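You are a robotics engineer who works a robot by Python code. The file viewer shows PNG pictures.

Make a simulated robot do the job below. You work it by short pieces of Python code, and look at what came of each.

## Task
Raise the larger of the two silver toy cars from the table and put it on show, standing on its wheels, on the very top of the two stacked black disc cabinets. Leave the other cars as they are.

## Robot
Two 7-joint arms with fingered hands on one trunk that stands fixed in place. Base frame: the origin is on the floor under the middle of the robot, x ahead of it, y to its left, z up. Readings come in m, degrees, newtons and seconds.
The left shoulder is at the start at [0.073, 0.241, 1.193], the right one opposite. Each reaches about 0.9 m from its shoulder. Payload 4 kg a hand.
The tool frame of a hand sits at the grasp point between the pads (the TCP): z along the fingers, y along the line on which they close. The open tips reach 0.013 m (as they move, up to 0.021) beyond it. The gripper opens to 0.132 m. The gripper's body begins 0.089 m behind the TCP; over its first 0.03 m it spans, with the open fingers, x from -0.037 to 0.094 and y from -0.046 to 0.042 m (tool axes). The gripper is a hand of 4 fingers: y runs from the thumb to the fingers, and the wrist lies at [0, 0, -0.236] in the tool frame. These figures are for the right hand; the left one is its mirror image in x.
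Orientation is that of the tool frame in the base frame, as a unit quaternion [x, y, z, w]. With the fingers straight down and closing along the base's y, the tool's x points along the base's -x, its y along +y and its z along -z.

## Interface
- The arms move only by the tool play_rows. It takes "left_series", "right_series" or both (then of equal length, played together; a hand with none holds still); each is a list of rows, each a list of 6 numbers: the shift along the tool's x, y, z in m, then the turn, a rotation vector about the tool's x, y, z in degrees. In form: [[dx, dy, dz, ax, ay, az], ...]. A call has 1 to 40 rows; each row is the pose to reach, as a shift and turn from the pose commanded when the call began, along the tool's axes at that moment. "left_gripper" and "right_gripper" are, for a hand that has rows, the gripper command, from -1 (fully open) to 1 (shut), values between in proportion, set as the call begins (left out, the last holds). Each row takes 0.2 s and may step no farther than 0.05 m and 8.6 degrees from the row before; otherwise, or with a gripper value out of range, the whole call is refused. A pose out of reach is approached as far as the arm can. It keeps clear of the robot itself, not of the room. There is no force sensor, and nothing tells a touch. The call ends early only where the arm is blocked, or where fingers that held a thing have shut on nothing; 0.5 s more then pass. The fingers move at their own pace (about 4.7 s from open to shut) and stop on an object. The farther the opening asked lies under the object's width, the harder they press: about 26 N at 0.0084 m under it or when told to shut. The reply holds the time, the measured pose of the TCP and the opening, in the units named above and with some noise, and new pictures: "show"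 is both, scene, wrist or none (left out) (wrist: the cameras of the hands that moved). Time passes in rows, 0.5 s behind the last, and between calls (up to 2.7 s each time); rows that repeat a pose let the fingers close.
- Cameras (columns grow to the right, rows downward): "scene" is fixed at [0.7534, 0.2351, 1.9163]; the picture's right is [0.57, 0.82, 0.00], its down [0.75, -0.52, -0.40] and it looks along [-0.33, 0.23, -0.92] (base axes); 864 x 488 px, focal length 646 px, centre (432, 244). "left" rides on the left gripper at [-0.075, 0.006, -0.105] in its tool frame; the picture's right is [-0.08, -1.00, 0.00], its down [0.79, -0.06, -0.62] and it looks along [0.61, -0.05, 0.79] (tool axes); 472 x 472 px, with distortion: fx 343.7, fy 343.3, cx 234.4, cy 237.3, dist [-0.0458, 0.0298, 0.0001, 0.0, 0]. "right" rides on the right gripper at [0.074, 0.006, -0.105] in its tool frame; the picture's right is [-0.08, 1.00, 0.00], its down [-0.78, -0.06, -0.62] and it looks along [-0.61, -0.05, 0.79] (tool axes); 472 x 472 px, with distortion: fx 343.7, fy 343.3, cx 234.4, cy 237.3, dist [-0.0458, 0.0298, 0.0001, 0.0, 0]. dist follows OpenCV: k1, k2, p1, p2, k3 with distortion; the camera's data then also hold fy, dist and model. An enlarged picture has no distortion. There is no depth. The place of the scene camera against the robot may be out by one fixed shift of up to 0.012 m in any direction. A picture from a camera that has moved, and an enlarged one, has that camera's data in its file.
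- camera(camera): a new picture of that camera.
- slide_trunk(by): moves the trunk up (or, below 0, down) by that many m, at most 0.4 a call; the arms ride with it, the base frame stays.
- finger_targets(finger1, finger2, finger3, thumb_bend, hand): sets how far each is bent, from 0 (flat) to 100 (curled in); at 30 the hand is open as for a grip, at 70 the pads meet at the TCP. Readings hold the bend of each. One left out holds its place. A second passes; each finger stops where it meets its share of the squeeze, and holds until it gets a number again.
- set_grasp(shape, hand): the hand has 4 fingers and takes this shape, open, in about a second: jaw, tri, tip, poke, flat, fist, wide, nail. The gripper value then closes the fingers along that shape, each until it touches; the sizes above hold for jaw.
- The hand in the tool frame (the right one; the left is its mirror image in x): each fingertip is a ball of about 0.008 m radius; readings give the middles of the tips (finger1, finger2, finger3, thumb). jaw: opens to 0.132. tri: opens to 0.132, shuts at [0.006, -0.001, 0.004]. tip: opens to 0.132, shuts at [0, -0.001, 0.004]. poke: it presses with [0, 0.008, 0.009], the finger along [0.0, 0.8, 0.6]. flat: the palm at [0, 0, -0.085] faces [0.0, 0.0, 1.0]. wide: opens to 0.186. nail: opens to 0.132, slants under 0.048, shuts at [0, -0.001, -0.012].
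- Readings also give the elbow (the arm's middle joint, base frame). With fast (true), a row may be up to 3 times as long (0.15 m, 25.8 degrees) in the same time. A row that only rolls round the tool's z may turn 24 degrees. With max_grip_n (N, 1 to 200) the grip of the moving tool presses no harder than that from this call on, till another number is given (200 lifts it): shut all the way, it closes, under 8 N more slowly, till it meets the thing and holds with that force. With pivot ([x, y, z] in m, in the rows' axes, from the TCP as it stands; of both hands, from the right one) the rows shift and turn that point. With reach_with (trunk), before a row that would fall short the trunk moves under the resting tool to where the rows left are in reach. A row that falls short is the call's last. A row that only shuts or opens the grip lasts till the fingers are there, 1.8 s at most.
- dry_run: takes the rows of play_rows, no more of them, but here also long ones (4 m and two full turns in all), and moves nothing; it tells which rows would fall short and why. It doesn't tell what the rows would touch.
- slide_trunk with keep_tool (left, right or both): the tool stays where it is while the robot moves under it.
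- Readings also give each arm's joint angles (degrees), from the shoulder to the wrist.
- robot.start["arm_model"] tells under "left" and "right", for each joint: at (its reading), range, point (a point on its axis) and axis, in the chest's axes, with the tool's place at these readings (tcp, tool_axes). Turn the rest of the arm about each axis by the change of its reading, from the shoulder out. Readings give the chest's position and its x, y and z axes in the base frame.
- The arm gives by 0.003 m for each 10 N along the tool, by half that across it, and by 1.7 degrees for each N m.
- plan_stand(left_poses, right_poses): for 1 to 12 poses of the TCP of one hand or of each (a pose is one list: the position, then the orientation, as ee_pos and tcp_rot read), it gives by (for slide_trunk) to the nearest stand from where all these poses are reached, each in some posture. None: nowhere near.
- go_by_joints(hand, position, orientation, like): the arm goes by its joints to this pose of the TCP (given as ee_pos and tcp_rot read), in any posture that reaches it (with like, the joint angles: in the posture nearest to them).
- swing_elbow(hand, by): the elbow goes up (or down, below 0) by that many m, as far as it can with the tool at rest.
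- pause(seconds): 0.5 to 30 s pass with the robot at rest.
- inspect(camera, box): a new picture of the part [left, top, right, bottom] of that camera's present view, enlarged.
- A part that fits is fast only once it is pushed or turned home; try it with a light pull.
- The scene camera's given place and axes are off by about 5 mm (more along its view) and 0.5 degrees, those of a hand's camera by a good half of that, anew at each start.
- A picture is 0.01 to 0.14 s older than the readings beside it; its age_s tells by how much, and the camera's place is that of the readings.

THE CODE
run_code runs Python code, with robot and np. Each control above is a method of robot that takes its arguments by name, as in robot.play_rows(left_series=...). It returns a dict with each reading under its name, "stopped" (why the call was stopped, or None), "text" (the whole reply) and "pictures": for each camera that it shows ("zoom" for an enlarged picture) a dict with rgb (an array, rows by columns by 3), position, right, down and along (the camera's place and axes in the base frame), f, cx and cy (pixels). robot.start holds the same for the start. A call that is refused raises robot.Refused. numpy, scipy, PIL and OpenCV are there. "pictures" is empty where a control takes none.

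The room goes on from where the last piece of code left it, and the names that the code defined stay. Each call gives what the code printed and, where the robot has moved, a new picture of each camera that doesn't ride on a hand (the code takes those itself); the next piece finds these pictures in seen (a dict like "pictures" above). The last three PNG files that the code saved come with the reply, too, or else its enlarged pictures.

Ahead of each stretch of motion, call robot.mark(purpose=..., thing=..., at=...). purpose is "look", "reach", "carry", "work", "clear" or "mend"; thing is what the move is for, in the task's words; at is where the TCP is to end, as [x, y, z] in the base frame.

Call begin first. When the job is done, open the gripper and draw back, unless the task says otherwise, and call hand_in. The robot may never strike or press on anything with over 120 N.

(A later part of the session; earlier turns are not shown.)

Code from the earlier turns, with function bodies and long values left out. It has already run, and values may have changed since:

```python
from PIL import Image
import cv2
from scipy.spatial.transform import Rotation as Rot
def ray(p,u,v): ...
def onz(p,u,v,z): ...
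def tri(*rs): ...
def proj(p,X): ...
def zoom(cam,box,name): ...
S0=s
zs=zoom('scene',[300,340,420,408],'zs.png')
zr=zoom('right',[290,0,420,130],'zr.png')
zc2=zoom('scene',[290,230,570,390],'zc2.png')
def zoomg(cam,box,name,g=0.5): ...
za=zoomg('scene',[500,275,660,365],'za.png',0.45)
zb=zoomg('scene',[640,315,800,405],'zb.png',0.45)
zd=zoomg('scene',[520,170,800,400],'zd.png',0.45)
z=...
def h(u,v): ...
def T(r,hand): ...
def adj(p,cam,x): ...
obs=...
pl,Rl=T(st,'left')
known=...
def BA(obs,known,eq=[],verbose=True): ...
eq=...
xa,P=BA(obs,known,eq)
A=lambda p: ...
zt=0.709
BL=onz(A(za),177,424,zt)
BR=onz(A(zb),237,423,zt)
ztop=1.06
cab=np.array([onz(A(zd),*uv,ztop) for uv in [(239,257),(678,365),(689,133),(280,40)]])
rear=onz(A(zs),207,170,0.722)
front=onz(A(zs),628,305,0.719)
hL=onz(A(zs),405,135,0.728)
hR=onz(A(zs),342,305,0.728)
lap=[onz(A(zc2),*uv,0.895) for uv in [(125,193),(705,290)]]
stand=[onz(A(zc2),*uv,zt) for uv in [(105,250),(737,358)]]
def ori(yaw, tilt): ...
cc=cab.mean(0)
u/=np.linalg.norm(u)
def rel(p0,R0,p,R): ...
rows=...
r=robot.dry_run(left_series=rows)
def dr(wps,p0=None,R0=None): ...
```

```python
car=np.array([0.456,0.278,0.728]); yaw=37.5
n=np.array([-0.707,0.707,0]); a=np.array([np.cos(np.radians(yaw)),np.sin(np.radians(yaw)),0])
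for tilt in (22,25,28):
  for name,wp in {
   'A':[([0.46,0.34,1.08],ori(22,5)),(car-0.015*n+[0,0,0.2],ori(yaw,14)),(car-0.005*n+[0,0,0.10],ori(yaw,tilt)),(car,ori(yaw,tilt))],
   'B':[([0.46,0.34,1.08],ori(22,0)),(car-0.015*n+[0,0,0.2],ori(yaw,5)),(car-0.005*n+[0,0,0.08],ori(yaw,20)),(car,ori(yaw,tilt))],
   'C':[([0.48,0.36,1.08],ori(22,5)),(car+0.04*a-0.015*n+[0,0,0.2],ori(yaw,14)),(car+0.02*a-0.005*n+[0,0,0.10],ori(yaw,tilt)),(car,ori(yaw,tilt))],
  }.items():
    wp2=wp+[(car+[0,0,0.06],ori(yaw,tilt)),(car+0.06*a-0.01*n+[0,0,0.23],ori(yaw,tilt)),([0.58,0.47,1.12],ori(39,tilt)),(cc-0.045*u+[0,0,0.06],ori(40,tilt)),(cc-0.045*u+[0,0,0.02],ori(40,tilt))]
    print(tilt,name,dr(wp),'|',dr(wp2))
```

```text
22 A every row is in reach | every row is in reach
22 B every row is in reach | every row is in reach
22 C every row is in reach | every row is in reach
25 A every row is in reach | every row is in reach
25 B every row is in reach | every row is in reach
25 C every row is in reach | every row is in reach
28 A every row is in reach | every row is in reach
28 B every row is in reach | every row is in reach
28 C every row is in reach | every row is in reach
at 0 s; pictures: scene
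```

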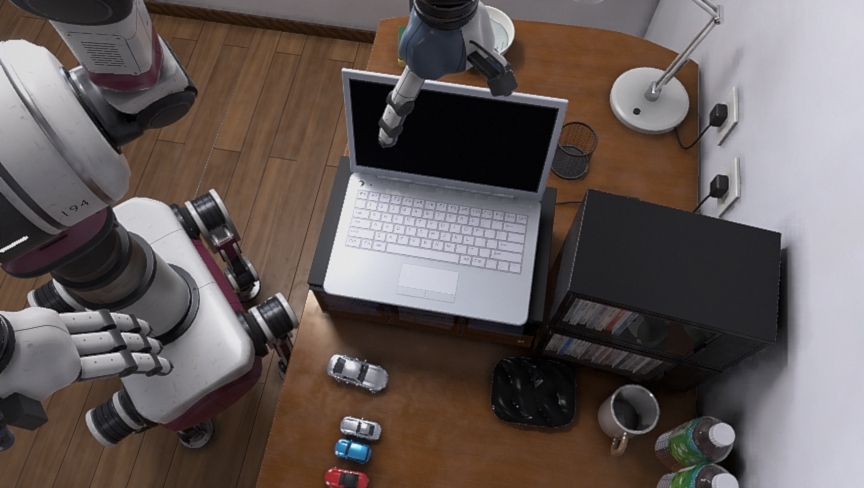

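```python
from scipy.interpolate import PchipInterpolator
TILT=24
cmd=[pl.copy(),Rl]   # pose last commanded
def mkrows(wps,v=0.035,w=5.0,nmin=2):
    p0,R0=cmd
    Q=np.array([[0]*6]+[rel(p0,R0,p,R) for p,R in wps],float)
    d=np.maximum(np.linalg.norm(np.diff(Q[:,:3],axis=0),axis=1)/v,np.linalg.norm(np.diff(Q[:,3:],axis=0),axis=1)/w)
    t=np.r_[0,np.cumsum(d)]
    # interpolate positions in base axes
    Pb=np.array([p0]+[np.array(p) for p,R in wps])
    fp=PchipInterpolator(t,Pb); fr=PchipInterpolator(t,Q[:,3:])
    N=max(nmin,int(np.ceil(t[-1]*1.3)))
    s=np.arange(1,N+1)/N; s=0.4*s+0.6*(3*s**2-2*s**3)
    return [list(map(float,np.r_[R0.inv().apply(fp(k*t[-1])-p0),fr(k*t[-1])])) for k in s]
def go(wps,v=0.035,w=5.0,nmin=2,check=True,**kw):
    rows=mkrows(wps,v,w,nmin)
    if check:
        t=robot.dry_run(left_series=rows)['text']
        if 'every row' not in t: print(t); return None
    r=robot.play_rows(left_series=rows,**kw)
    cmd[0]=np.array(wps[-1][0],float);cmd[1]=wps[-1][1]
    print(len(rows),'rows; target',cmd[0]); print(r['text'])
    return r
pre=car-0.008*n+[0,0,0.07]
wp=[([0.462,0.335,1.08],ori(22,4)),(car-0.04*n+[0,0,0.2],ori(yaw-2,13)),(pre,ori(yaw,TILT))]
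t=robot.dry_run(left_series=mkrows(wp))['text'];print(t)
if 'every row' in t:
    robot.mark(purpose='reach',thing='the larger silver toy car',at=list(map(float,car)))
    r=robot.finger_targets(finger1=45,finger2=45,finger3=28,thumb_bend=45,hand='left'); print(r['left_bend'],r['left_fingertips'])
    r1=go(wp)
    L1=robot.camera(camera='left')['pictures']['left']
    Image.fromarray(L1['rgb']).resize((944,944),Image.LANCZOS).save('l1.png')
```

```text
every row is in reach
left fingertips at the last pose, as now bent (base frame): [[0.438, 0.345, 0.802], [0.421, 0.332, 0.793], [0.404, 0.319, 0.783], [0.512, 0.213, 0.794]]
[42.0, 42.0, 28.0, 35.0] [[-0.0226, 0.0542, 0.0062], [0.0004, 0.0545, 0.0048], [0.0229, 0.076, 0.0042], [0.0001, -0.0651, 0.0036]]
23 rows; target [0.4617 0.2723 0.798 ]
time_s: 6.3
left_ee_pos: [0.4648, 0.2729, 0.7976]
left_tcp_rot: [-0.314, 0.926, 0.067, 0.197]
left_width: 0.0878
left_shape: fingers
left_bend: [45.0, 45.0, 28.0, 43.0]
left_fingertips: [[-0.0223, 0.0498, 0.0056], [0.0004, 0.0501, 0.0057], [0.0229, 0.076, 0.0042], [0.0002, -0.0511, 0.0033]]
left_joint angles: [123.8, -5.7, 1.5, 124.0, 33.8, 27.4, 100.3]
left_elbow: [0.3867, 0.2087, 1.3302]
right_ee_pos: [0.459, 0.0338, 1.2935]
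right_tcp_rot: [0.0, 1.0, 0.001, 0.0]
right_width: 0.1318
right_shape: jaw
right_bend: [30.0, 30.0, 30.0, 30.0]
right_fingertips: [[0.0234, 0.0735, 0.0049], [0.0, 0.0737, 0.0057], [-0.023, 0.0741, 0.0047], [0.0001, -0.0748, 0.0033]]
right_joint angles: [158.8, -3.9, 50.6, 67.8, -17.6, -92.0, -42.3]
right_elbow: [0.2388, -0.194, 1.491]
left joints allow a turn about the tool's z of: [40.0, -140.0]
trunk travel left (down, up): [-0.206, 0.145]
chest position: [0.0535, 0.0012, 1.195]
chest axes: [[0.9962, -0.0001, -0.0868], [0.0, 1.0, -0.0003], [0.0868, 0.0003, 0.9962]]
at 6 s; pictures: scene, l1.png
```

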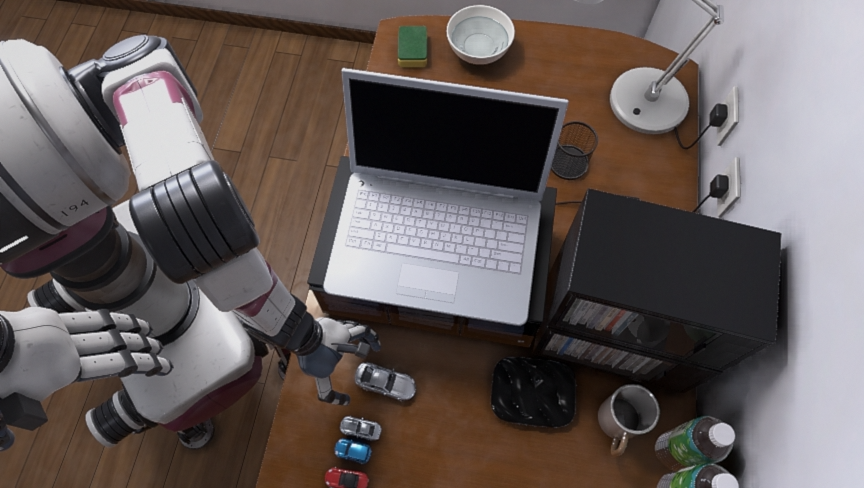

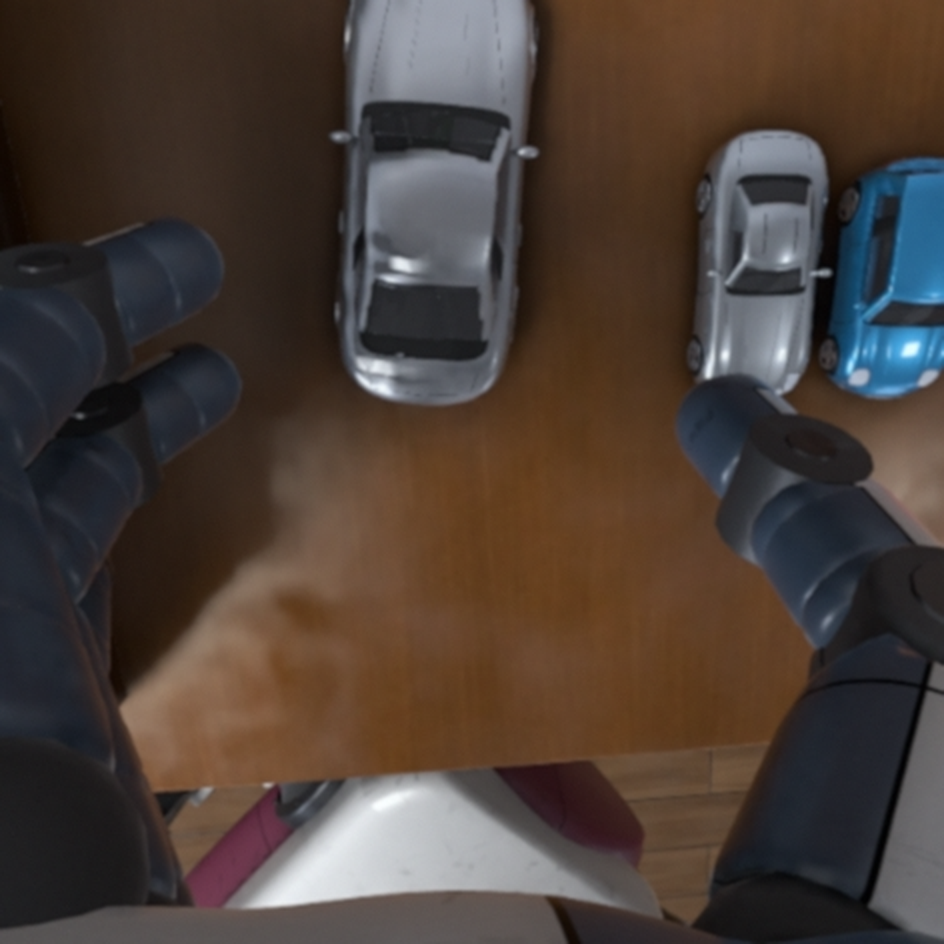

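```python
zs1=zoom('scene',[325,348,445,416],'zs1.png')
zl1=robot.inspect(camera='left',box=[110,0,330,220])['pictures']['zoom']
Image.fromarray(zl1['rgb']).resize((944,944),Image.LANCZOS).save('zl1.png')
zr1=robot.inspect(camera='right',box=[350,0,450,100])['pictures']['zoom']
Image.fromarray(zr1['rgb']).resize((944,944),Image.LANCZOS).save('zr1.png')
c=robot.camera(camera='left');L1b=c['pictures']['left'];print(c['text'])
g=lambda im: cv2.cvtColor(im,cv2.COLOR_RGB2GRAY).astype(np.float32)
print(cv2.phaseCorrelate(g(L1['rgb'][0:220,150:290]),g(L1b['rgb'][0:220,150:290])))
print(L1['position'],L1b['position'],zl1['position'])
```

```text
zs1.png (488, 864, 3) 4635.7 769.3 -746.4
taken
((-0.025384745608661774, 0.4611457224079487), 0.9625324658994322)
[0.4807 0.2926 0.9237] [0.4807 0.2926 0.9237] [0.4807 0.2926 0.9237]
at 6 s; pictures: zs1.png, zl1.png, zr1.png
```

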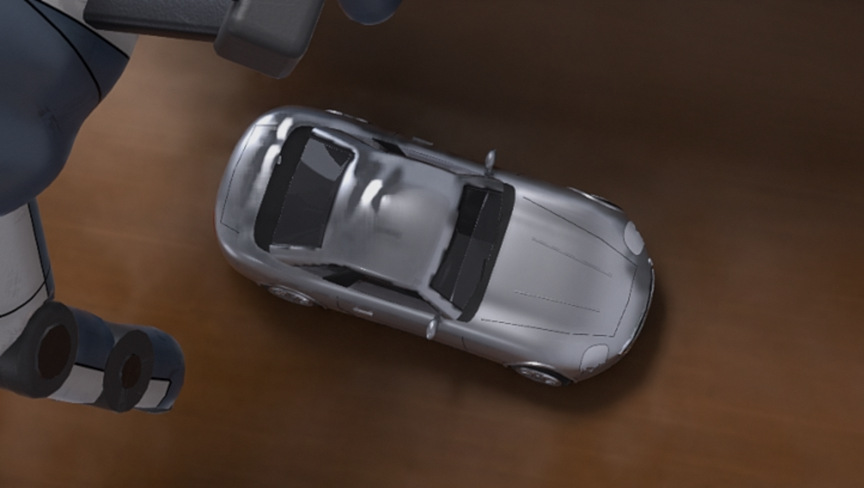

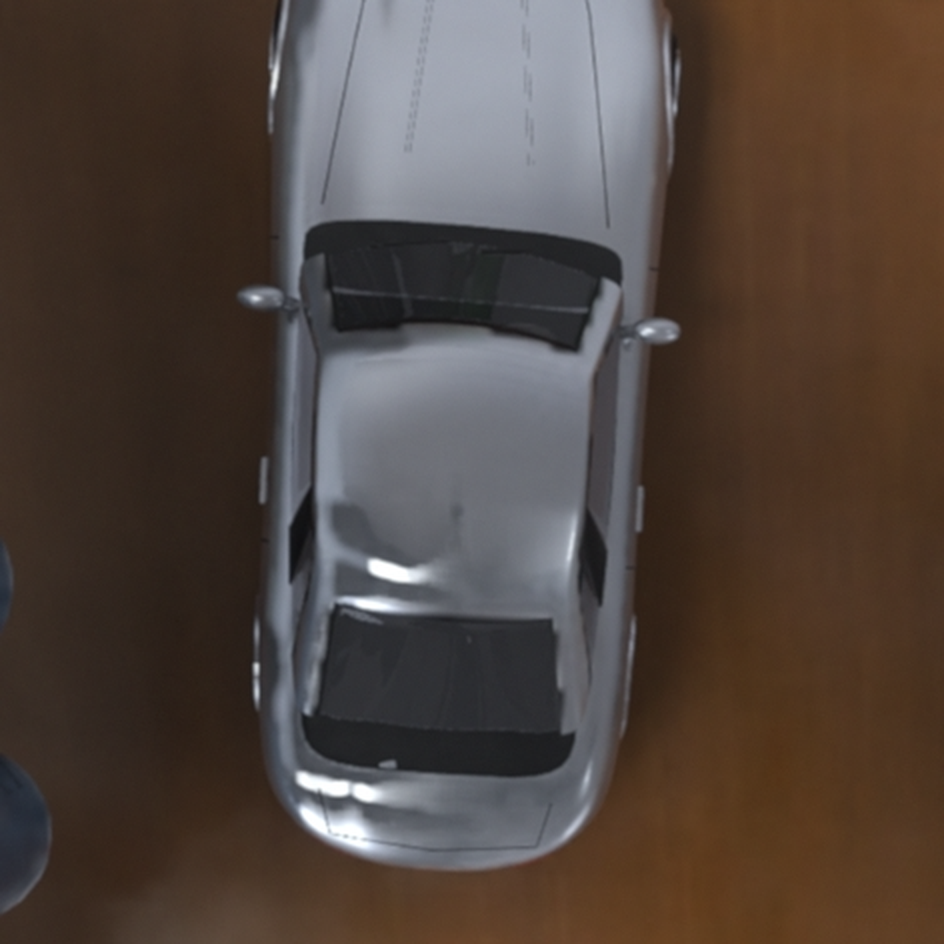

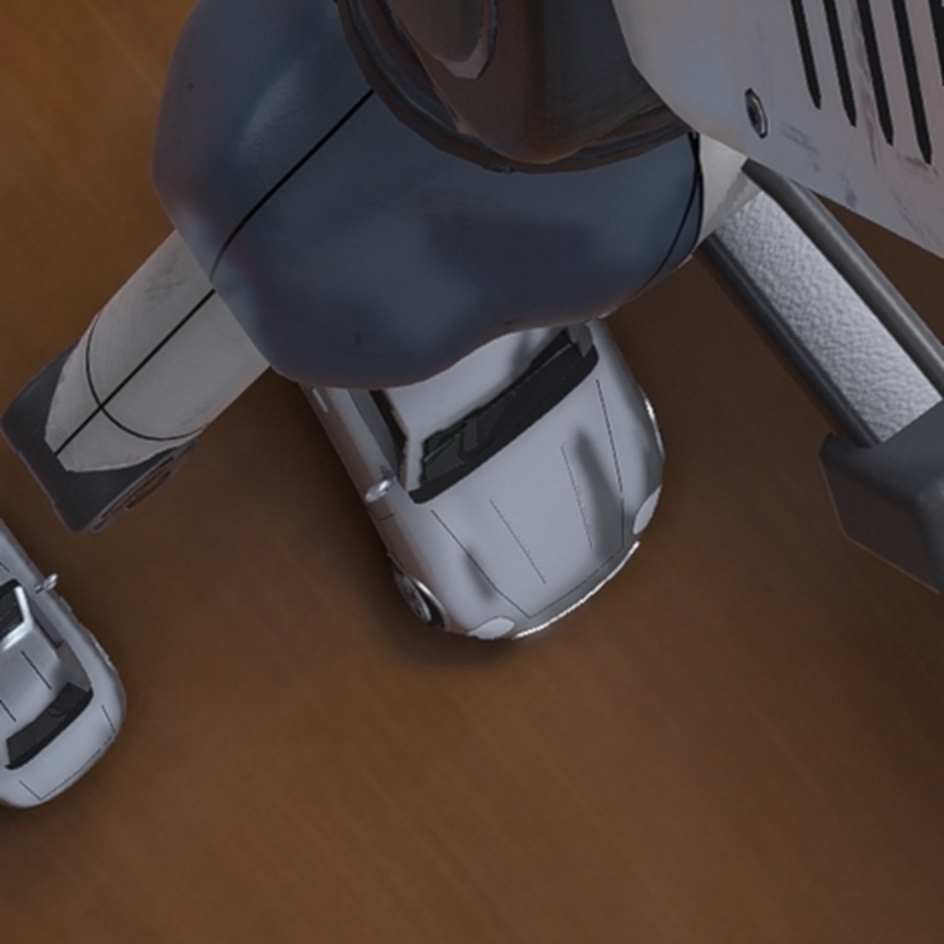

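```python
p1,R1=T(r1,'left')
for f in r1['left_fingertips']: print(f,proj(L1,p1+R1.apply(f))*2,proj(adj(L1,'l',xa),p1+R1.apply(f))*2, proj(A(zs1),p1+R1.apply(f)))
z0=dict(zs); z0.update(f=1995.1,cx=654.4,cy=-265.6)
obs2=dict(obs)
obs2.update({
'mirL2':[('s',zs1,(491,161)),('l',zl1,h(261,298))],
'mirR2':[('s',zs1,(432,327)),('l',zl1,h(659,331)),('r',zr1,h(378,490))],
'haL2':[('s',zs1,(423,141)),('l',zl1,h(264,480))],
'haR2':[('s',zs1,(363,312)),('l',zl1,h(640,509)),('r',zr1,h(321,398))],
'trL2':[('s',zs1,(257,125)),('l',zl1,h(330,833))],
'trR2':[('s',zs1,(222,223)),('l',zl1,h(536,846))],
'hoL2':[('s',zs1,(524,197)),('l',zl1,h(324,203)),('r',zr1,h(598,380))],
'hoR2':[('s',zs1,(481,320)),('l',zl1,h(609,227)),('r',zr1,h(432,510))],
'hlL2':[('s',zs1,(633,238)),('r',zr1,h(646,514))],
'hlR2':[('s',zs1,(594,357)),('r',zr1,h(492,628))],
'wFR2':[('s',zs1,(541,377)),('r',zr1,h(416,600))],
'sm1':[('s',z0,(440,274)),('l',L1,h(713,273)),('r',zr,(236,223))],
'sm2':[('s',z0,(425,329)),('l',L1,h(822,273)),('r',zr,(184,272))],
'b1':[('s',z0,(371,343)),('l',L1,h(860,377)),('r',zr,(127,251))],
'b2':[('s',z0,(360,379)),('l',L1,h(928,378)),('r',zr,(95,281))],
})
ftl=[p1+R1.apply(f) for f in r1['left_fingertips']]
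known2=known+[('l',L1,h(177,266),ftl[0],0.01),('l',L1,h(200,385),ftl[1],0.01),('l',L1,h(720,420),ftl[3],0.01)]
eq2=eq[2:]+[('mirL','mirL2',0,.001),('trL','trL2',0,.001),('haL','haL2',0,.001),('mirL2','mirR2',0,.0005),('haL2','haR2',0,.0005),('trL2','trR2',0,.0005)]
xb,P2=BA(obs2,known2,eq2)
for k in known2: print(proj(adj(k[1],k[0],xb),k[3]),k[2])
```

```text
[-0.0223, 0.0498, 0.0056] [190.5163 296.6385] [189.3795 268.7288] [361.3984 -17.5549]
[0.0004, 0.0501, 0.0057] [209.0218 407.7808] [208.5556 383.674 ] [285.6358 -33.6923]
[0.0229, 0.076, 0.0042] [ 99.2806 494.7657] [ 98.2239 473.3799] [ 244.2725 -146.565 ]
[0.0002, -0.0511, 0.0033] [730.4676 446.8448] [735.6772 422.9431] [136.8403 358.9689]
cost 15.320693448674378 [[-0.0026 -0.0014  0.0127]
 [ 0.002   0.0025  0.0046]
 [ 0.0017  0.0038  0.0013]
 [-0.0087  0.0004  0.004 ]
 [-0.0009  0.0019  0.    ]
 [-0.0054 -0.0014  0.0002]]
mirL [0.4488 0.2992 0.7456] [0.001  0.001  0.0027]
mirR [0.4755 0.2637 0.7465] [0.001  0.001  0.0037]
hlL [0.4842 0.3182 0.7379] [0.001  0.0011 0.0037]
hlR [0.5029 0.2934 0.7385] [0.001  0.001  0.0037]
wFR [0.4975 0.2805 0.7306] [0.001  0.001  0.0038]
wRR [0.4457 0.2401 0.7324] [0.0011 0.001  0.004 ]
trL [0.4058 0.2559 0.7408] [0.0013 0.0011 0.004 ]
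trR [0.4216 0.235  0.7419] [0.0014 0.0011 0.0046]
haL [0.4324 0.2883 0.7387] [0.0012 0.001  0.0031]
esc [0.224  0.4453 0.9044] [0.0021 0.0013 0.0036]
ctrl [0.3022 0.368  0.9019] [0.0017 0.0011 0.0034]
tp1 [0.3835 0.4311 0.9018] [0.0014 0.001  0.0034]
tp2 [0.4228 0.3929 0.9032] [0.0012 0.0009 0.0033]
pw [0.2175 0.4556 0.9065] [0.0028 0.0014 0.0051]
sTL [0.1678 0.4915 1.1185] [0.0029 0.0013 0.0033]
sBL [0.2004 0.4626 0.9389] [0.0024 0.0014 0.0039]
sBR [0.4204 0.6852 0.9386] [0.0015 0.0021 0.004 ]
mirL2 [0.4905 0.3317 0.7456] [0.0007 0.0009 0.0026]
mirR2 [0.5175 0.296  0.7456] [0.0008 0.0007 0.0026]
haL2 [0.4754 0.3206 0.7388] [0.0008 0.0008 0.0029]
haR2 [0.5028 0.2846 0.7388] [0.0008 0.0007 0.0029]
trL2 [0.4482 0.288  0.7408] [0.001  0.0007 0.004 ]
trR2 [0.464  0.2674 0.7408] [0.0009 0.0008 0.004 ]
hoL2 [0.5029 0.3332 0.7427] [0.0008 0.001  0.003 ]
hoR2 [0.5223 0.3076 0.7432] [0.0008 0.0008 0.0028]
hlL2 [0.5265 0.35   0.7384] [0.001  0.0011 0.0037]
hlR2 [0.5448 0.3257 0.737 ] [0.001  0.0011 0.0037]
wFR2 [0.5402 0.3126 0.7308] [0.001  0.0011 0.0037]
sm1 [0.5297 0.2401 0.739 ] [0.0008 0.0007 0.0024]
sm2 [0.5502 0.2172 0.7368] [0.0009 0.0008 0.0023]
b1 [0.5388 0.1878 0.7366] [0.0008 0.0009 0.0022]
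b2 [0.5518 0.1726 0.7365] [0.0009 0.0009 0.0022]
[336.2995 307.5258] (333, 318)
[445.1168 162.8288] (457, 160)
[503.5053 266.6371] (510, 262)
[559.382  367.9868] (565, 365)
[ 88.105  133.5833] (88.25, 132.75)
[ 98.5079 191.0653] (99.75, 192.25)
[362.0343 209.9433] (359.75, 209.75)
at 6 s; pictures: none, as the robot has not moved
```

```python
def zw(cam,box,name,g=0.6):
    p=robot.inspect(camera=cam,box=box)['pictures']['zoom']
    im=(255*(p['rgb']/255.)**g).astype(np.uint8)
    Image.fromarray(im).resize((944,944),Image.LANCZOS).save(name); print(name,p['f'],p['cx'],p['cy'])
    return p
zt1=zw('left',[20,100,140,220],'zt1.png')
zt2=zw('left',[330,110,470,250],'zt2.png')
zs2=zoom('scene',[305,385,425,465],'zs2.png')
for X in ftl:
    print([ (proj(adj(p,'l',xb),X)*2+.5, 2*p['f']*0.008/((X-p['position'])@p['along'])) for p in (zt1,zt2)],proj(adj(zs2,'s',xb),X))
```

```text
zt1.png 1316.1 834.6 536.8
zt2.png 1128.5 -315.1 427.6
zs2.png (488, 864, 3) 3940.3 840.7 -860.1
[(array([537.4952, 270.4817]), np.float64(180.36085433004828)), (array([-1600.5176,   166.6313]), np.float64(154.65179250167884))] [ 503.8357 -232.47  ]
[(array([621.4618, 717.0411]), np.float64(161.0156722381295)), (array([-1528.5198,   549.5372]), np.float64(138.0641183198307))] [ 439.1182 -246.0974]
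[(array([ 194.0643, 1064.6721]), np.float64(148.08759623926503)), (array([-1894.9951,   847.616 ]), np.float64(126.97884078414302))] [ 403.6637 -342.4294]
[(array([2653.1292,  863.0695]), np.float64(157.59106890649704)), (array([213.5489, 674.7503]), np.float64(135.12766602916338))] [312.484   89.7841]
at 6 s; pictures: zt1.png, zt2.png, zs2.png
```

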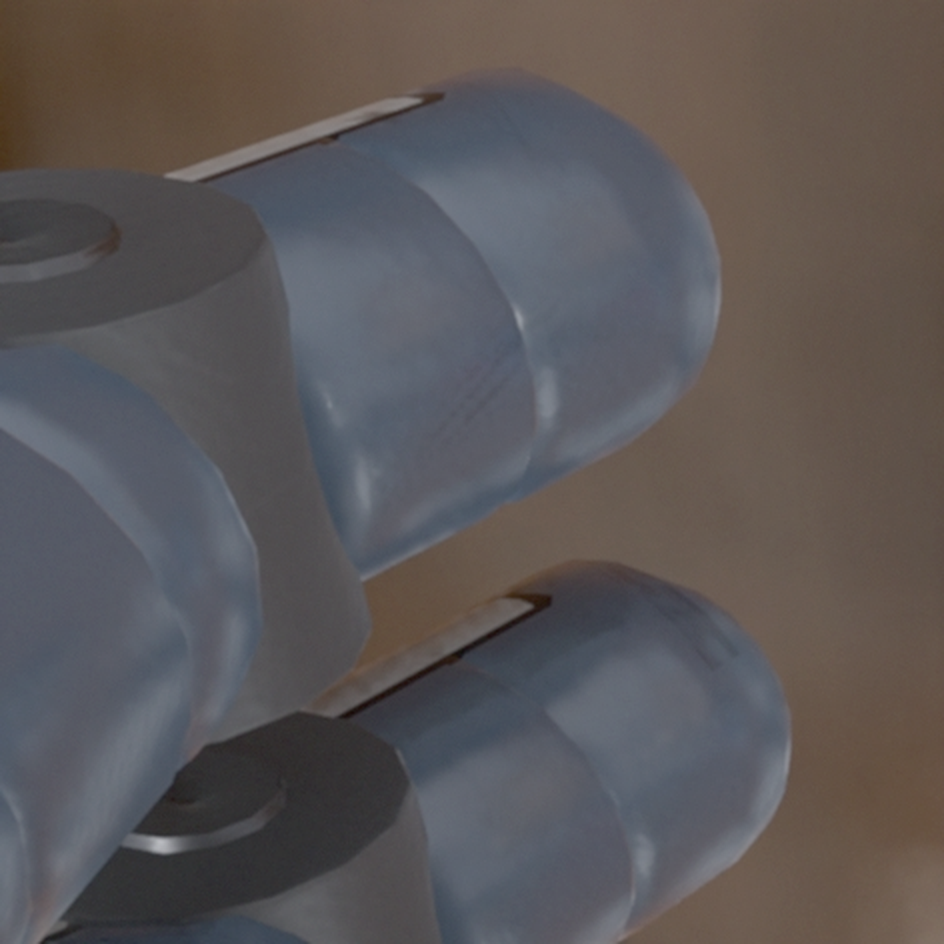

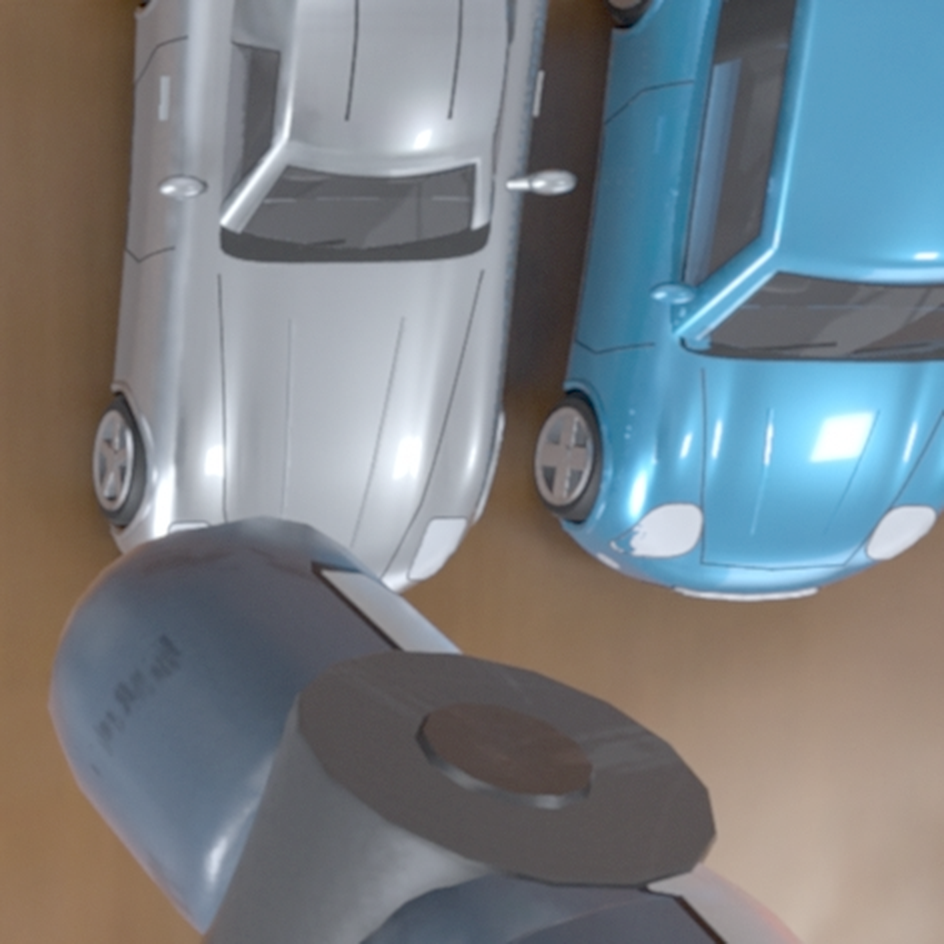

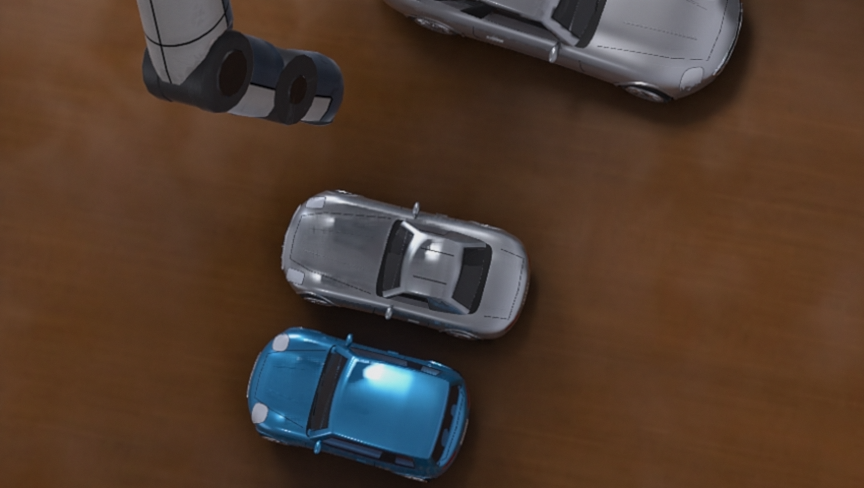

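```python
obs3=dict(obs2)
obs3.update({
'sm1':[('s',zs2,(416,208)),('l',zt2,h(183,187)),('r',zr,(236,223))],
'sm2':[('s',zs2,(389,313)),('l',zt2,h(552,182)),('r',zr,(184,272))],
'b1':[('s',zs2,(281,342)),('l',zt2,h(661,531)),('r',zr,(127,251))],
'b2':[('s',zs2,(260,413)),('l',zt2,h(902,532)),('r',zr,(95,281))],
'bm':[('s',zs2,(349,339)),('l',zt2,h(673,293)),('r',zr,(160,274))],
'shl':[('s',zs2,(295,276)),('l',zt2,h(437,546))],
})
known3=known+[('l',zt1,h(528,275),ftl[0],0.006),('l',zt1,h(620,725),ftl[1],0.006),('l',zt2,h(200,675),ftl[3],0.01),('s',zs2,(314,89),ftl[3],0.001)]
xb,P3=BA(obs3,known3,eq2,verbose=False)
print(xb.reshape(6,3))
for k in ['mirL2','mirR2','haL2','haR2','wFR2','hoL2','trL2','sm1','sm2','b1','b2','tp1']: print(k,P3[k])
A=lambda p: adj(p,'s',xb); AL=lambda p: adj(p,'l',xb)
wz=P3['wFR2'][2]
print('wheel dia',np.linalg.norm(onz(A(zs1),509,367,wz)-onz(A(zs1),572,385,wz)))
hz=P3['haL2'][2]
rear=onz(A(zs1),224,174,hz-0.004); front=onz(A(zs1),648,312,hz-0.007)
print(rear,front,(rear+front)/2,np.linalg.norm(front-rear),np.degrees(np.arctan2(*(front-rear)[[1,0]])))
for a_,b_ in (('mirL2','mirR2'),('haL2','haR2'),('hoL2','hoR2'),('trL2','trR2')):
    d=P3[a_]-P3[b_]; m=(P3[a_]+P3[b_])/2-(rear+front)/2
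    print(a_,np.linalg.norm(d),np.degrees(np.arctan2(d[1],d[0]))-90,m@a,m@np.cross([0,0,1],a))
zt=wz-0.008
cen=(rear+front)/2
for X in [onz(A(zc2),105,250,zt),onz(A(zc2),737,358,zt),onz(AL(L1),*h(2,110),zt),onz(AL(L1),*h(22,245),zt),onz(AL(L1),*h(120,695),zt)]: print(X,(X-cen)@n)
BL=onz(A(za),177,424,zt); BR=onz(A(zb),237,423,zt)
print(tri((BL,np.array([0,0,1.])),ray(A(za),366,86)),tri((BR,np.array([0,0,1.])),ray(A(zb),733,147)))
```

```text
[[-0.003  -0.0017  0.0131]
 [ 0.0015  0.0029  0.0047]
 [ 0.0019  0.0037  0.0015]
 [-0.0083  0.0003  0.0042]
 [-0.001   0.0021 -0.0002]
 [-0.0057 -0.0016  0.0002]]
mirL2 [0.4907 0.3315 0.7456]
mirR2 [0.5177 0.2959 0.7457]
haL2 [0.4757 0.3205 0.7388]
haR2 [0.503  0.2845 0.7389]
wFR2 [0.5404 0.3125 0.731 ]
hoL2 [0.5031 0.3331 0.7428]
trL2 [0.4485 0.288  0.7408]
sm1 [0.5301 0.2396 0.7389]
sm2 [0.5504 0.2172 0.738 ]
b1 [0.5388 0.1878 0.7356]
b2 [0.552  0.1726 0.7366]
tp1 [0.3837 0.4309 0.9018]
wheel dia 0.01645591414338281
[0.4528 0.2747 0.7348] [0.5428 0.3433 0.7318] [0.4978 0.309  0.7333] 0.1131757049101614 37.31255803556385
mirL2 0.04467521648202744 37.16808323947549 0.007966636486819419 -0.00016508009315673174
haL2 0.04521164538261219 37.231013370987824 -0.010611032102059052 -1.6431817549628384e-05
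hoL2 0.03210406528982431 37.128168556974984 0.018767644763047237 -0.00019160453749701077
trL2 0.025968302325208473 37.42150056683323 -0.05194218464867477 0.0003366796485863421
[0.3154 0.2853 0.723 ] 0.11215974874787456
[0.5972 0.5661 0.723 ] 0.11147537378876722
[0.4386 0.408  0.723 ] 0.11184650105774963
[0.413  0.3859 0.723 ] 0.11427634609337886
[0.3136 0.2868 0.723 ] 0.11447138878133155
(array([0.6085, 0.5631, 1.0659]), [0.0005773172652756225, 0.0005773172652755776]) (array([0.8235, 0.7418, 1.0673]), [0.0008107657064819704, 0.0008107657064819472])
at 6 s; pictures: none, as the robot has not moved
```

```python
yaw=37.25; a=np.array([np.cos(np.radians(yaw)),np.sin(np.radians(yaw)),0]); b=np.cross([0,0,1],a)
cen=np.array([0.4978,0.309,0.723])
G=cen-0.018*a+[0,0,0.0165]
robot.mark(purpose='reach',thing='the larger silver toy car',at=list(map(float,G)))
r=robot.finger_targets(finger3=15,hand='left'); print(r['left_bend'],r['left_fingertips'],r['left_ee_pos'])
cmd[0]=(np.array(r['left_ee_pos'])+p1)/2
tips=[G+ori(yaw,TILT).apply(f) for f in r['left_fingertips']]
for t in tips: print((t-cen)@a,(t-cen)@b,(t-cen)@n,t[2]-cen[2])
Lc=robot.camera(camera='left')['pictures']['left']
sh=cv2.phaseCorrelate(g(L1b['rgb'][0:220,150:290]),g(Lc['rgb'][0:220,150:290]));print(sh)
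if np.hypot(*sh[0])<3 and sh[1]>0.5 and (tips[2]-cen)@n<0.099 and tips[2][2]-cen[2]>0.0085:
    r2=go([(G-0.008*a-0.003*n+[0,0,0.028],ori(yaw,TILT)),(G,ori(yaw,TILT))],v=0.014,max_grip_n=12)
    L2=robot.camera(camera='left')['pictures']['left']
    Image.fromarray((255*(L2['rgb']/255.)**0.7).astype(np.uint8)).resize((944,944),Image.LANCZOS).save('l2.png')
    zs3=zoom('scene',[300,320,460,440],'zs3.png')
```

```text
[45.0, 45.0, 15.0, 45.0] [[-0.0223, 0.0498, 0.0056], [0.0004, 0.0501, 0.0057], [0.0235, 0.0905, -0.002], [-0.0004, -0.0516, 0.0042]] [0.4633, 0.2731, 0.7974]
0.0046497889066544635 0.049800000000000004 0.04871073634264057 0.020454372577791702
-0.016047019317525016 0.05010000000000003 0.051798513594585864 0.011130096234206799
-0.04028179154075275 0.09050000000000004 0.09509103877594555 0.008768779803003834
-0.0159262879160246 -0.051600000000000014 -0.048973608873547625 0.012825803735131314
((-0.23355707273341864, 0.6370431347912557), 0.9619598518183202)
7 rows; target [0.4835 0.2981 0.7395]
time_s: 9.2
left_ee_pos: [0.484, 0.2979, 0.7388]
left_tcp_rot: [-0.314, 0.926, 0.067, 0.197]
left_width: 0.0881
left_shape: fingers
left_bend: [45.0, 45.0, 16.0, 45.0]
left_fingertips: [[-0.0223, 0.0498, 0.0056], [0.0004, 0.0501, 0.0057], [0.023, 0.0891, -0.003], [-0.0004, -0.0516, 0.0042]]
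left_joint angles: [113.5, -1.3, -0.5, 114.0, 30.7, 28.0, 98.7]
left_elbow: [0.4085, 0.2316, 1.273]
right_ee_pos: [0.4589, 0.0335, 1.2937]
right_tcp_rot: [0.0, 1.0, 0.001, 0.0]
right_width: 0.1318
right_shape: jaw
right_bend: [30.0, 30.0, 30.0, 30.0]
right_fingertips: [[0.0234, 0.0735, 0.0049], [0.0, 0.0737, 0.0057], [-0.023, 0.0741, 0.0047], [0.0001, -0.0748, 0.0033]]
right_joint angles: [158.8, -3.9, 50.6, 67.8, -17.6, -92.0, -42.3]
right_elbow: [0.2388, -0.194, 1.491]
left joints allow a turn about the tool's z of: [40.0, -180.0]
trunk travel left (down, up): [-0.206, 0.145]
chest position: [0.0534, 0.0008, 1.1951]
chest axes: [[0.9962, 0.0, -0.0866], [0.0, 1.0, 0.0], [0.0866, 0.0, 0.9962]]
zs3.png (488, 864, 3) 2626.9 643.5 -309.1
at 9 s; pictures: scene, l2.png, zs3.png
```

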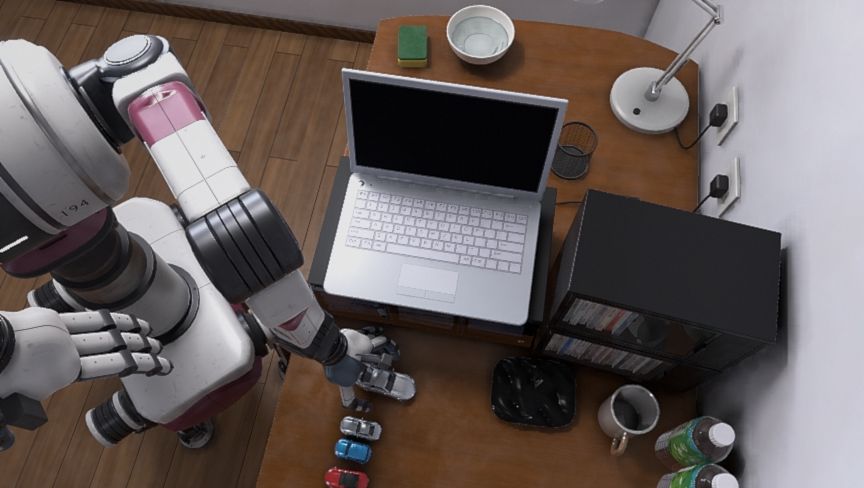

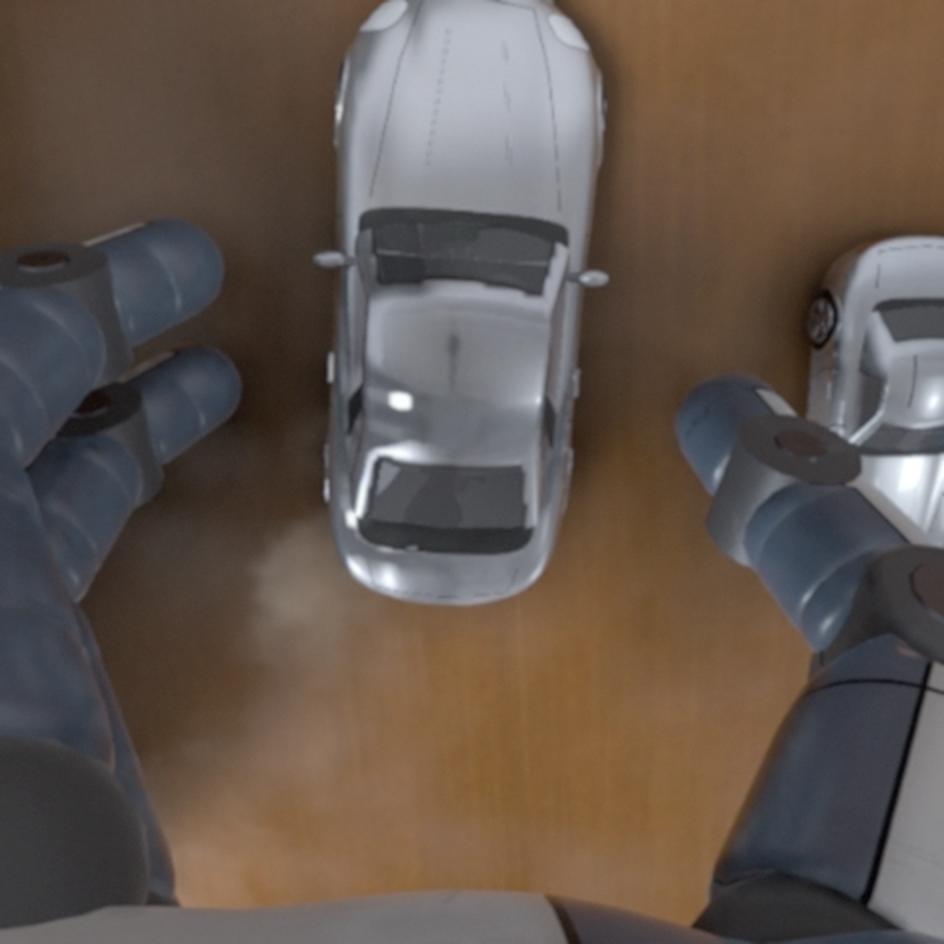

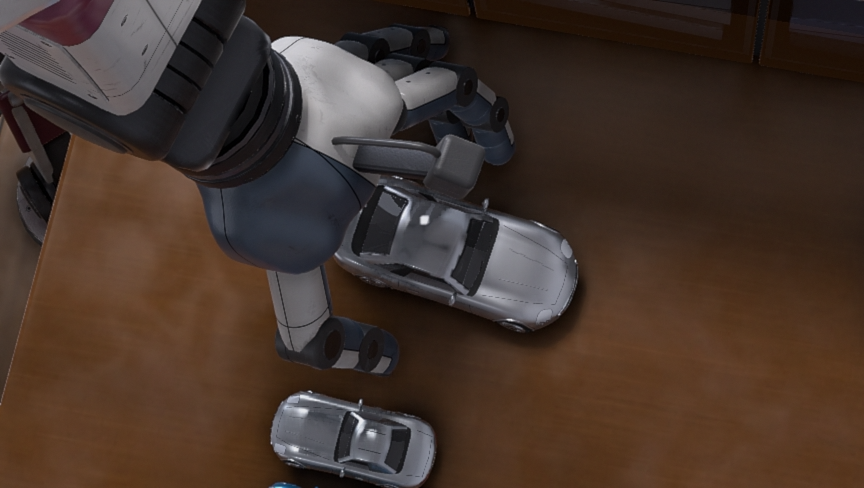

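```python
for k,uv,uv1 in (('mirL2',(328,259),(261,298)),('mirR2',(595,278),(659,331)),('haL2',(331,367),(264,480)),('haR2',(576,385),(640,509))):
    print(k,proj(AL(L2),P3[k])*2+.5,uv)
d=np.linalg.norm(onz(AL(L2),*h(328,259),0.7456)-onz(AL(L2),*h(595,278),0.7456)); print('mirror span',d)
if abs(d-0.0447)<0.001:
    for i in range(3):
        r3=robot.finger_targets(finger1=63,finger2=63,thumb_bend=63,hand='left') if i==0 else robot.pause(seconds=0.6)
        print(r3['time_s'],r3['left_bend'],r3['left_fingertips'],r3['left_width'])
        if r3['left_width']<0.047: break
    L3=robot.camera(camera='left')['pictures']['left']
    Image.fromarray((255*(L3['rgb']/255.)**0.7).astype(np.uint8)).resize((944,944),Image.LANCZOS).save('l3.png')
```

```text
mirL2 [324.7451 259.6803] (328, 259)
mirR2 [593.7613 279.7404] (595, 278)
haL2 [327.1242 368.8046] (331, 367)
haR2 [575.8303 385.2321] (576, 385)
mirror span 0.044344465414455615
10.4 [56.0, 54.0, 16.0, 61.0] [[-0.0229, 0.0313, 0.0055], [0.0005, 0.0342, 0.006], [0.023, 0.0891, -0.003], [0.0002, -0.0262, 0.0043]] 0.0461
at 10 s; pictures: scene, l3.png
```

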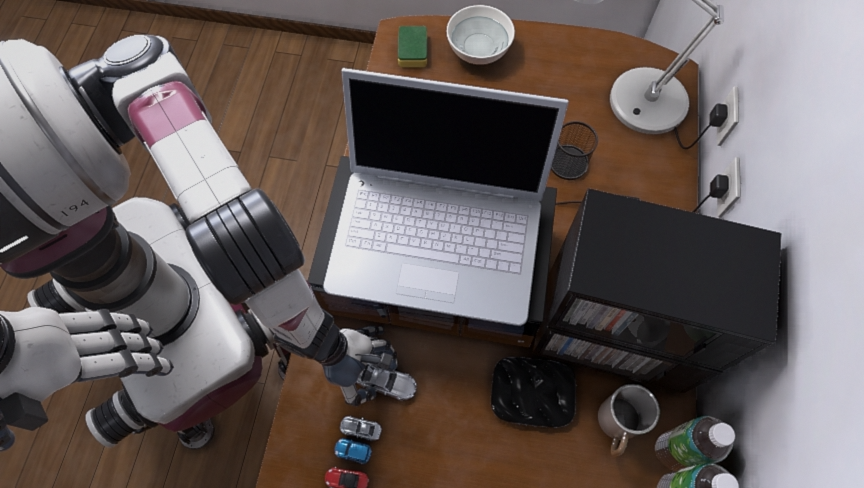

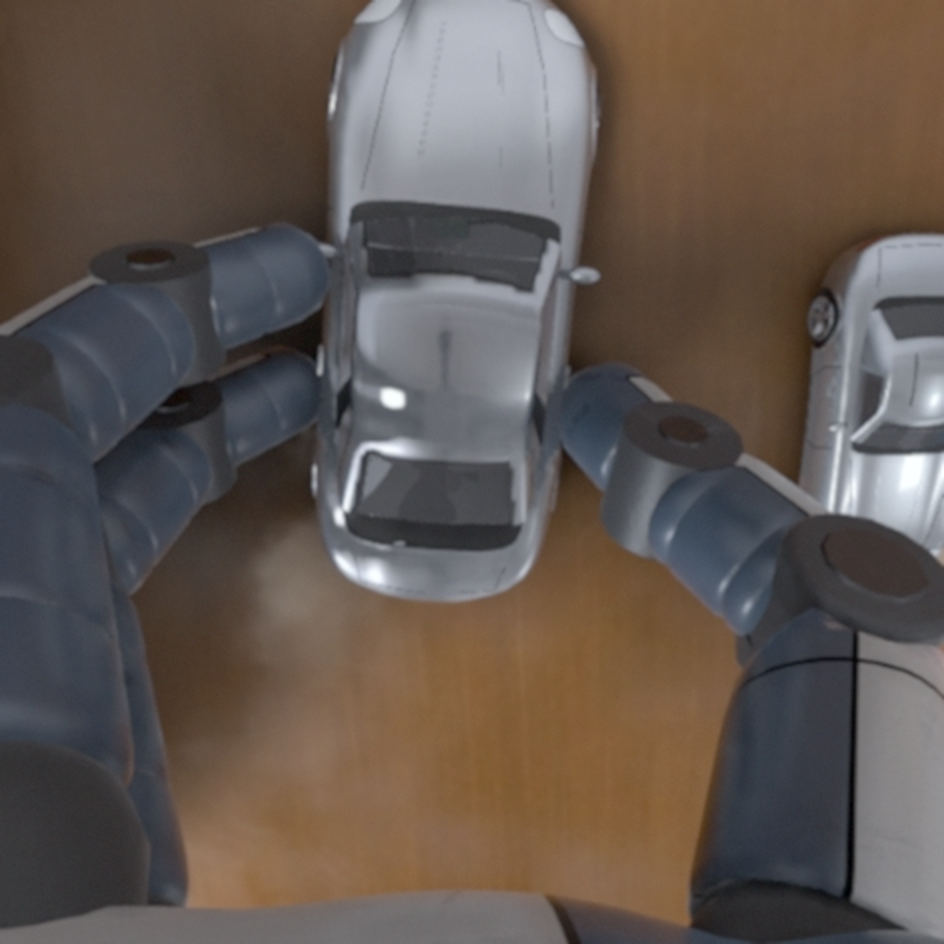

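```python
print(r3['left_ee_pos'])
zt=0.722; hold=r3['left_ee_pos'][2]-zt; ztop=1.066
cab=np.array([onz(A(zd),*uv,ztop) for uv in [(239,257),(678,365),(689,133),(280,40)]]); cc=cab.mean(0)
u=cab[1]-cab[0]+cab[2]-cab[3];u/=np.linalg.norm(u); yc=float(np.degrees(np.arctan2(u[1],u[0]))); w_=np.cross([0,0,1],u)
print(cab,cc,yc,hold)
PL=cc-0.045*u-0.002*w_+[0,0,hold]
up=[(G+[0,0,0.045]-0.004*n,ori(yaw,TILT))]
wp=[(G+0.03*a-0.04*n+[0,0,0.13],ori(yaw,TILT)),([0.585,0.355,1.05],ori(38,TILT)),([0.605,0.48,1.14],ori(39,TILT)),(PL+[0,0,0.035],ori(yc,TILT))]
t=dr(up+wp+[(PL,ori(yc,TILT))],*cmd);print(t)
if 'every row' in t:
    robot.mark(purpose='carry',thing='the larger silver toy car',at=list(map(float,PL)))
    r4=go(up,v=0.015)
    L4=robot.camera(camera='left')['pictures']['left']
    tm=cv2.matchTemplate(g(L4['rgb']),g(L3['rgb'][90:280,175:280]),cv2.TM_CCOEFF_NORMED); _,mx,_,loc=cv2.minMaxLoc(tm); print(mx,loc)
    Image.fromarray((255*(L4['rgb']/255.)**0.7).astype(np.uint8)).resize((944,944),Image.LANCZOS).save('l4.png')
    if mx>0.75 and abs(loc[0]-175)<10 and abs(loc[1]-90)<6 and r4['left_width']>0.04:
        r5=go(wp,v=0.036)
        if r5:
            L5=robot.camera(camera='left')['pictures']['left']
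            Image.fromarray((255*(L5['rgb']/255.)**0.7).astype(np.uint8)).resize((944,944),Image.LANCZOS).save('l5.png')
```

```text
[0.4839, 0.2976, 0.7391]
[[0.6095 0.5639 1.066 ]
 [0.823  0.743  1.066 ]
 [0.7159 0.8696 1.066 ]
 [0.5029 0.6904 1.066 ]] [0.6628 0.7167 1.066 ] 40.028136340032546 0.017100000000000004
every row is in reach
4 rows; target [0.4863 0.2953 0.7845]
time_s: 11.7
left_ee_pos: [0.4863, 0.2948, 0.785]
left_tcp_rot: [-0.314, 0.926, 0.067, 0.197]
left_width: 0.0319
left_shape: fingers
left_bend: [63.0, 57.0, 16.0, 63.0]
left_fingertips: [[-0.0236, 0.0199, 0.0051], [-0.0005, 0.0285, 0.0062], [0.023, 0.0891, -0.003], [0.0, -0.0213, 0.0031]]
left_joint angles: [121.3, -2.5, -0.9, 118.8, 32.7, 24.8, 97.2]
left_elbow: [0.3948, 0.2268, 1.3205]
right_ee_pos: [0.4589, 0.0334, 1.2935]
right_tcp_rot: [0.0, 1.0, 0.001, 0.0]
right_width: 0.1318
right_shape: jaw
right_bend: [30.0, 30.0, 30.0, 30.0]
right_fingertips: [[0.0234, 0.0735, 0.0049], [0.0, 0.0737, 0.0057], [-0.023, 0.0741, 0.0047], [0.0001, -0.0748, 0.0033]]
right_joint angles: [158.8, -3.9, 50.6, 67.8, -17.6, -92.0, -42.3]
right_elbow: [0.2388, -0.194, 1.491]
left joints allow a turn about the tool's z of: [40.0, -140.0]
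trunk travel left (down, up): [-0.206, 0.145]
chest position: [0.0534, 0.0008, 1.195]
chest axes: [[0.9962, 0.0, -0.0867], [0.0, 1.0, 0.0], [0.0867, 0.0, 0.9962]]
0.2633419632911682 (169, 0)
at 12 s; pictures: scene, l4.png
```

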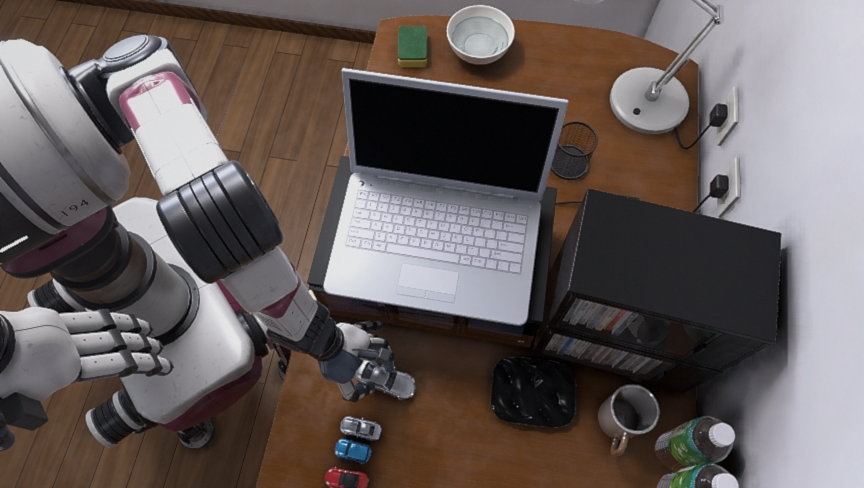

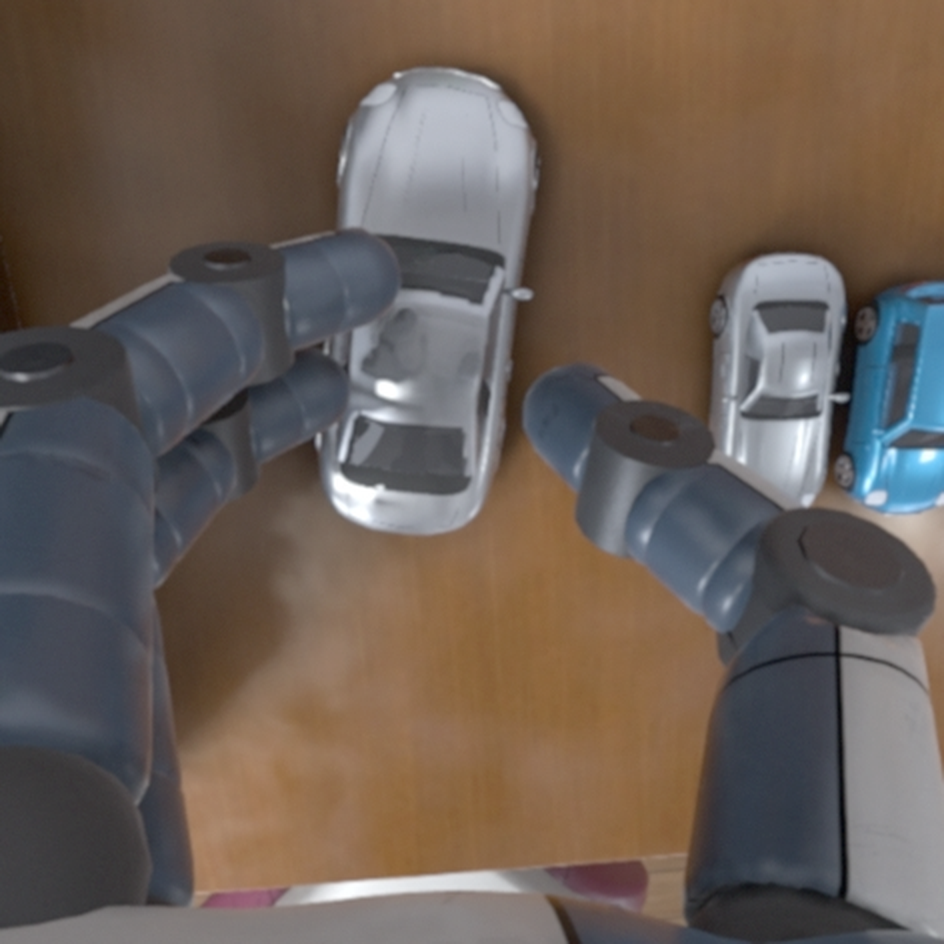

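```python
zs4=zoom('scene',[325,348,445,416],'zs4.png')
zl4=zw('left',[90,20,350,280],'zl4.png',0.8)
zr4=zw('right',[350,0,450,100],'zr4.png',0.8)
print(r3['text'][:600]); print(r4['stopped'],L3['age_s'],L4['age_s'])
```

```text
zs4.png (488, 864, 3) 4635.7 769.3 -746.4
zl4.png 613.4 262.1 395.0
zr4.png 1574.7 -534.5 1108.3
time_s: 10.4
left_ee_pos: [0.4839, 0.2976, 0.7391]
left_tcp_rot: [-0.314, 0.926, 0.065, 0.197]
left_width: 0.0461
left_shape: fingers
left_bend: [56.0, 54.0, 16.0, 61.0]
left_fingertips: [[-0.0229, 0.0313, 0.0055], [0.0005, 0.0342, 0.006], [0.023, 0.0891, -0.003], [0.0002, -0.0262, 0.0043]]
left_joint angles: [113.6, -1.3, -0.4, 114.1, 30.6, 28.1, 98.7]
left_elbow: [0.4085, 0.2316, 1.273]
right_ee_pos: [0.4588, 0.0334, 1.2936]
right_tcp_rot: [0.0, 1.0, 0.001, 0.0]
right_width: 0.1318
right_shape: jaw
right_bend: [30.0, 30.0, 30.0, 30.0]
right_fingertips: [[0.0234, 0.0735, 0.0049], [0.0, 0.0737
None 0.092 0.123
at 12 s; pictures: zs4.png, zl4.png, zr4.png
```

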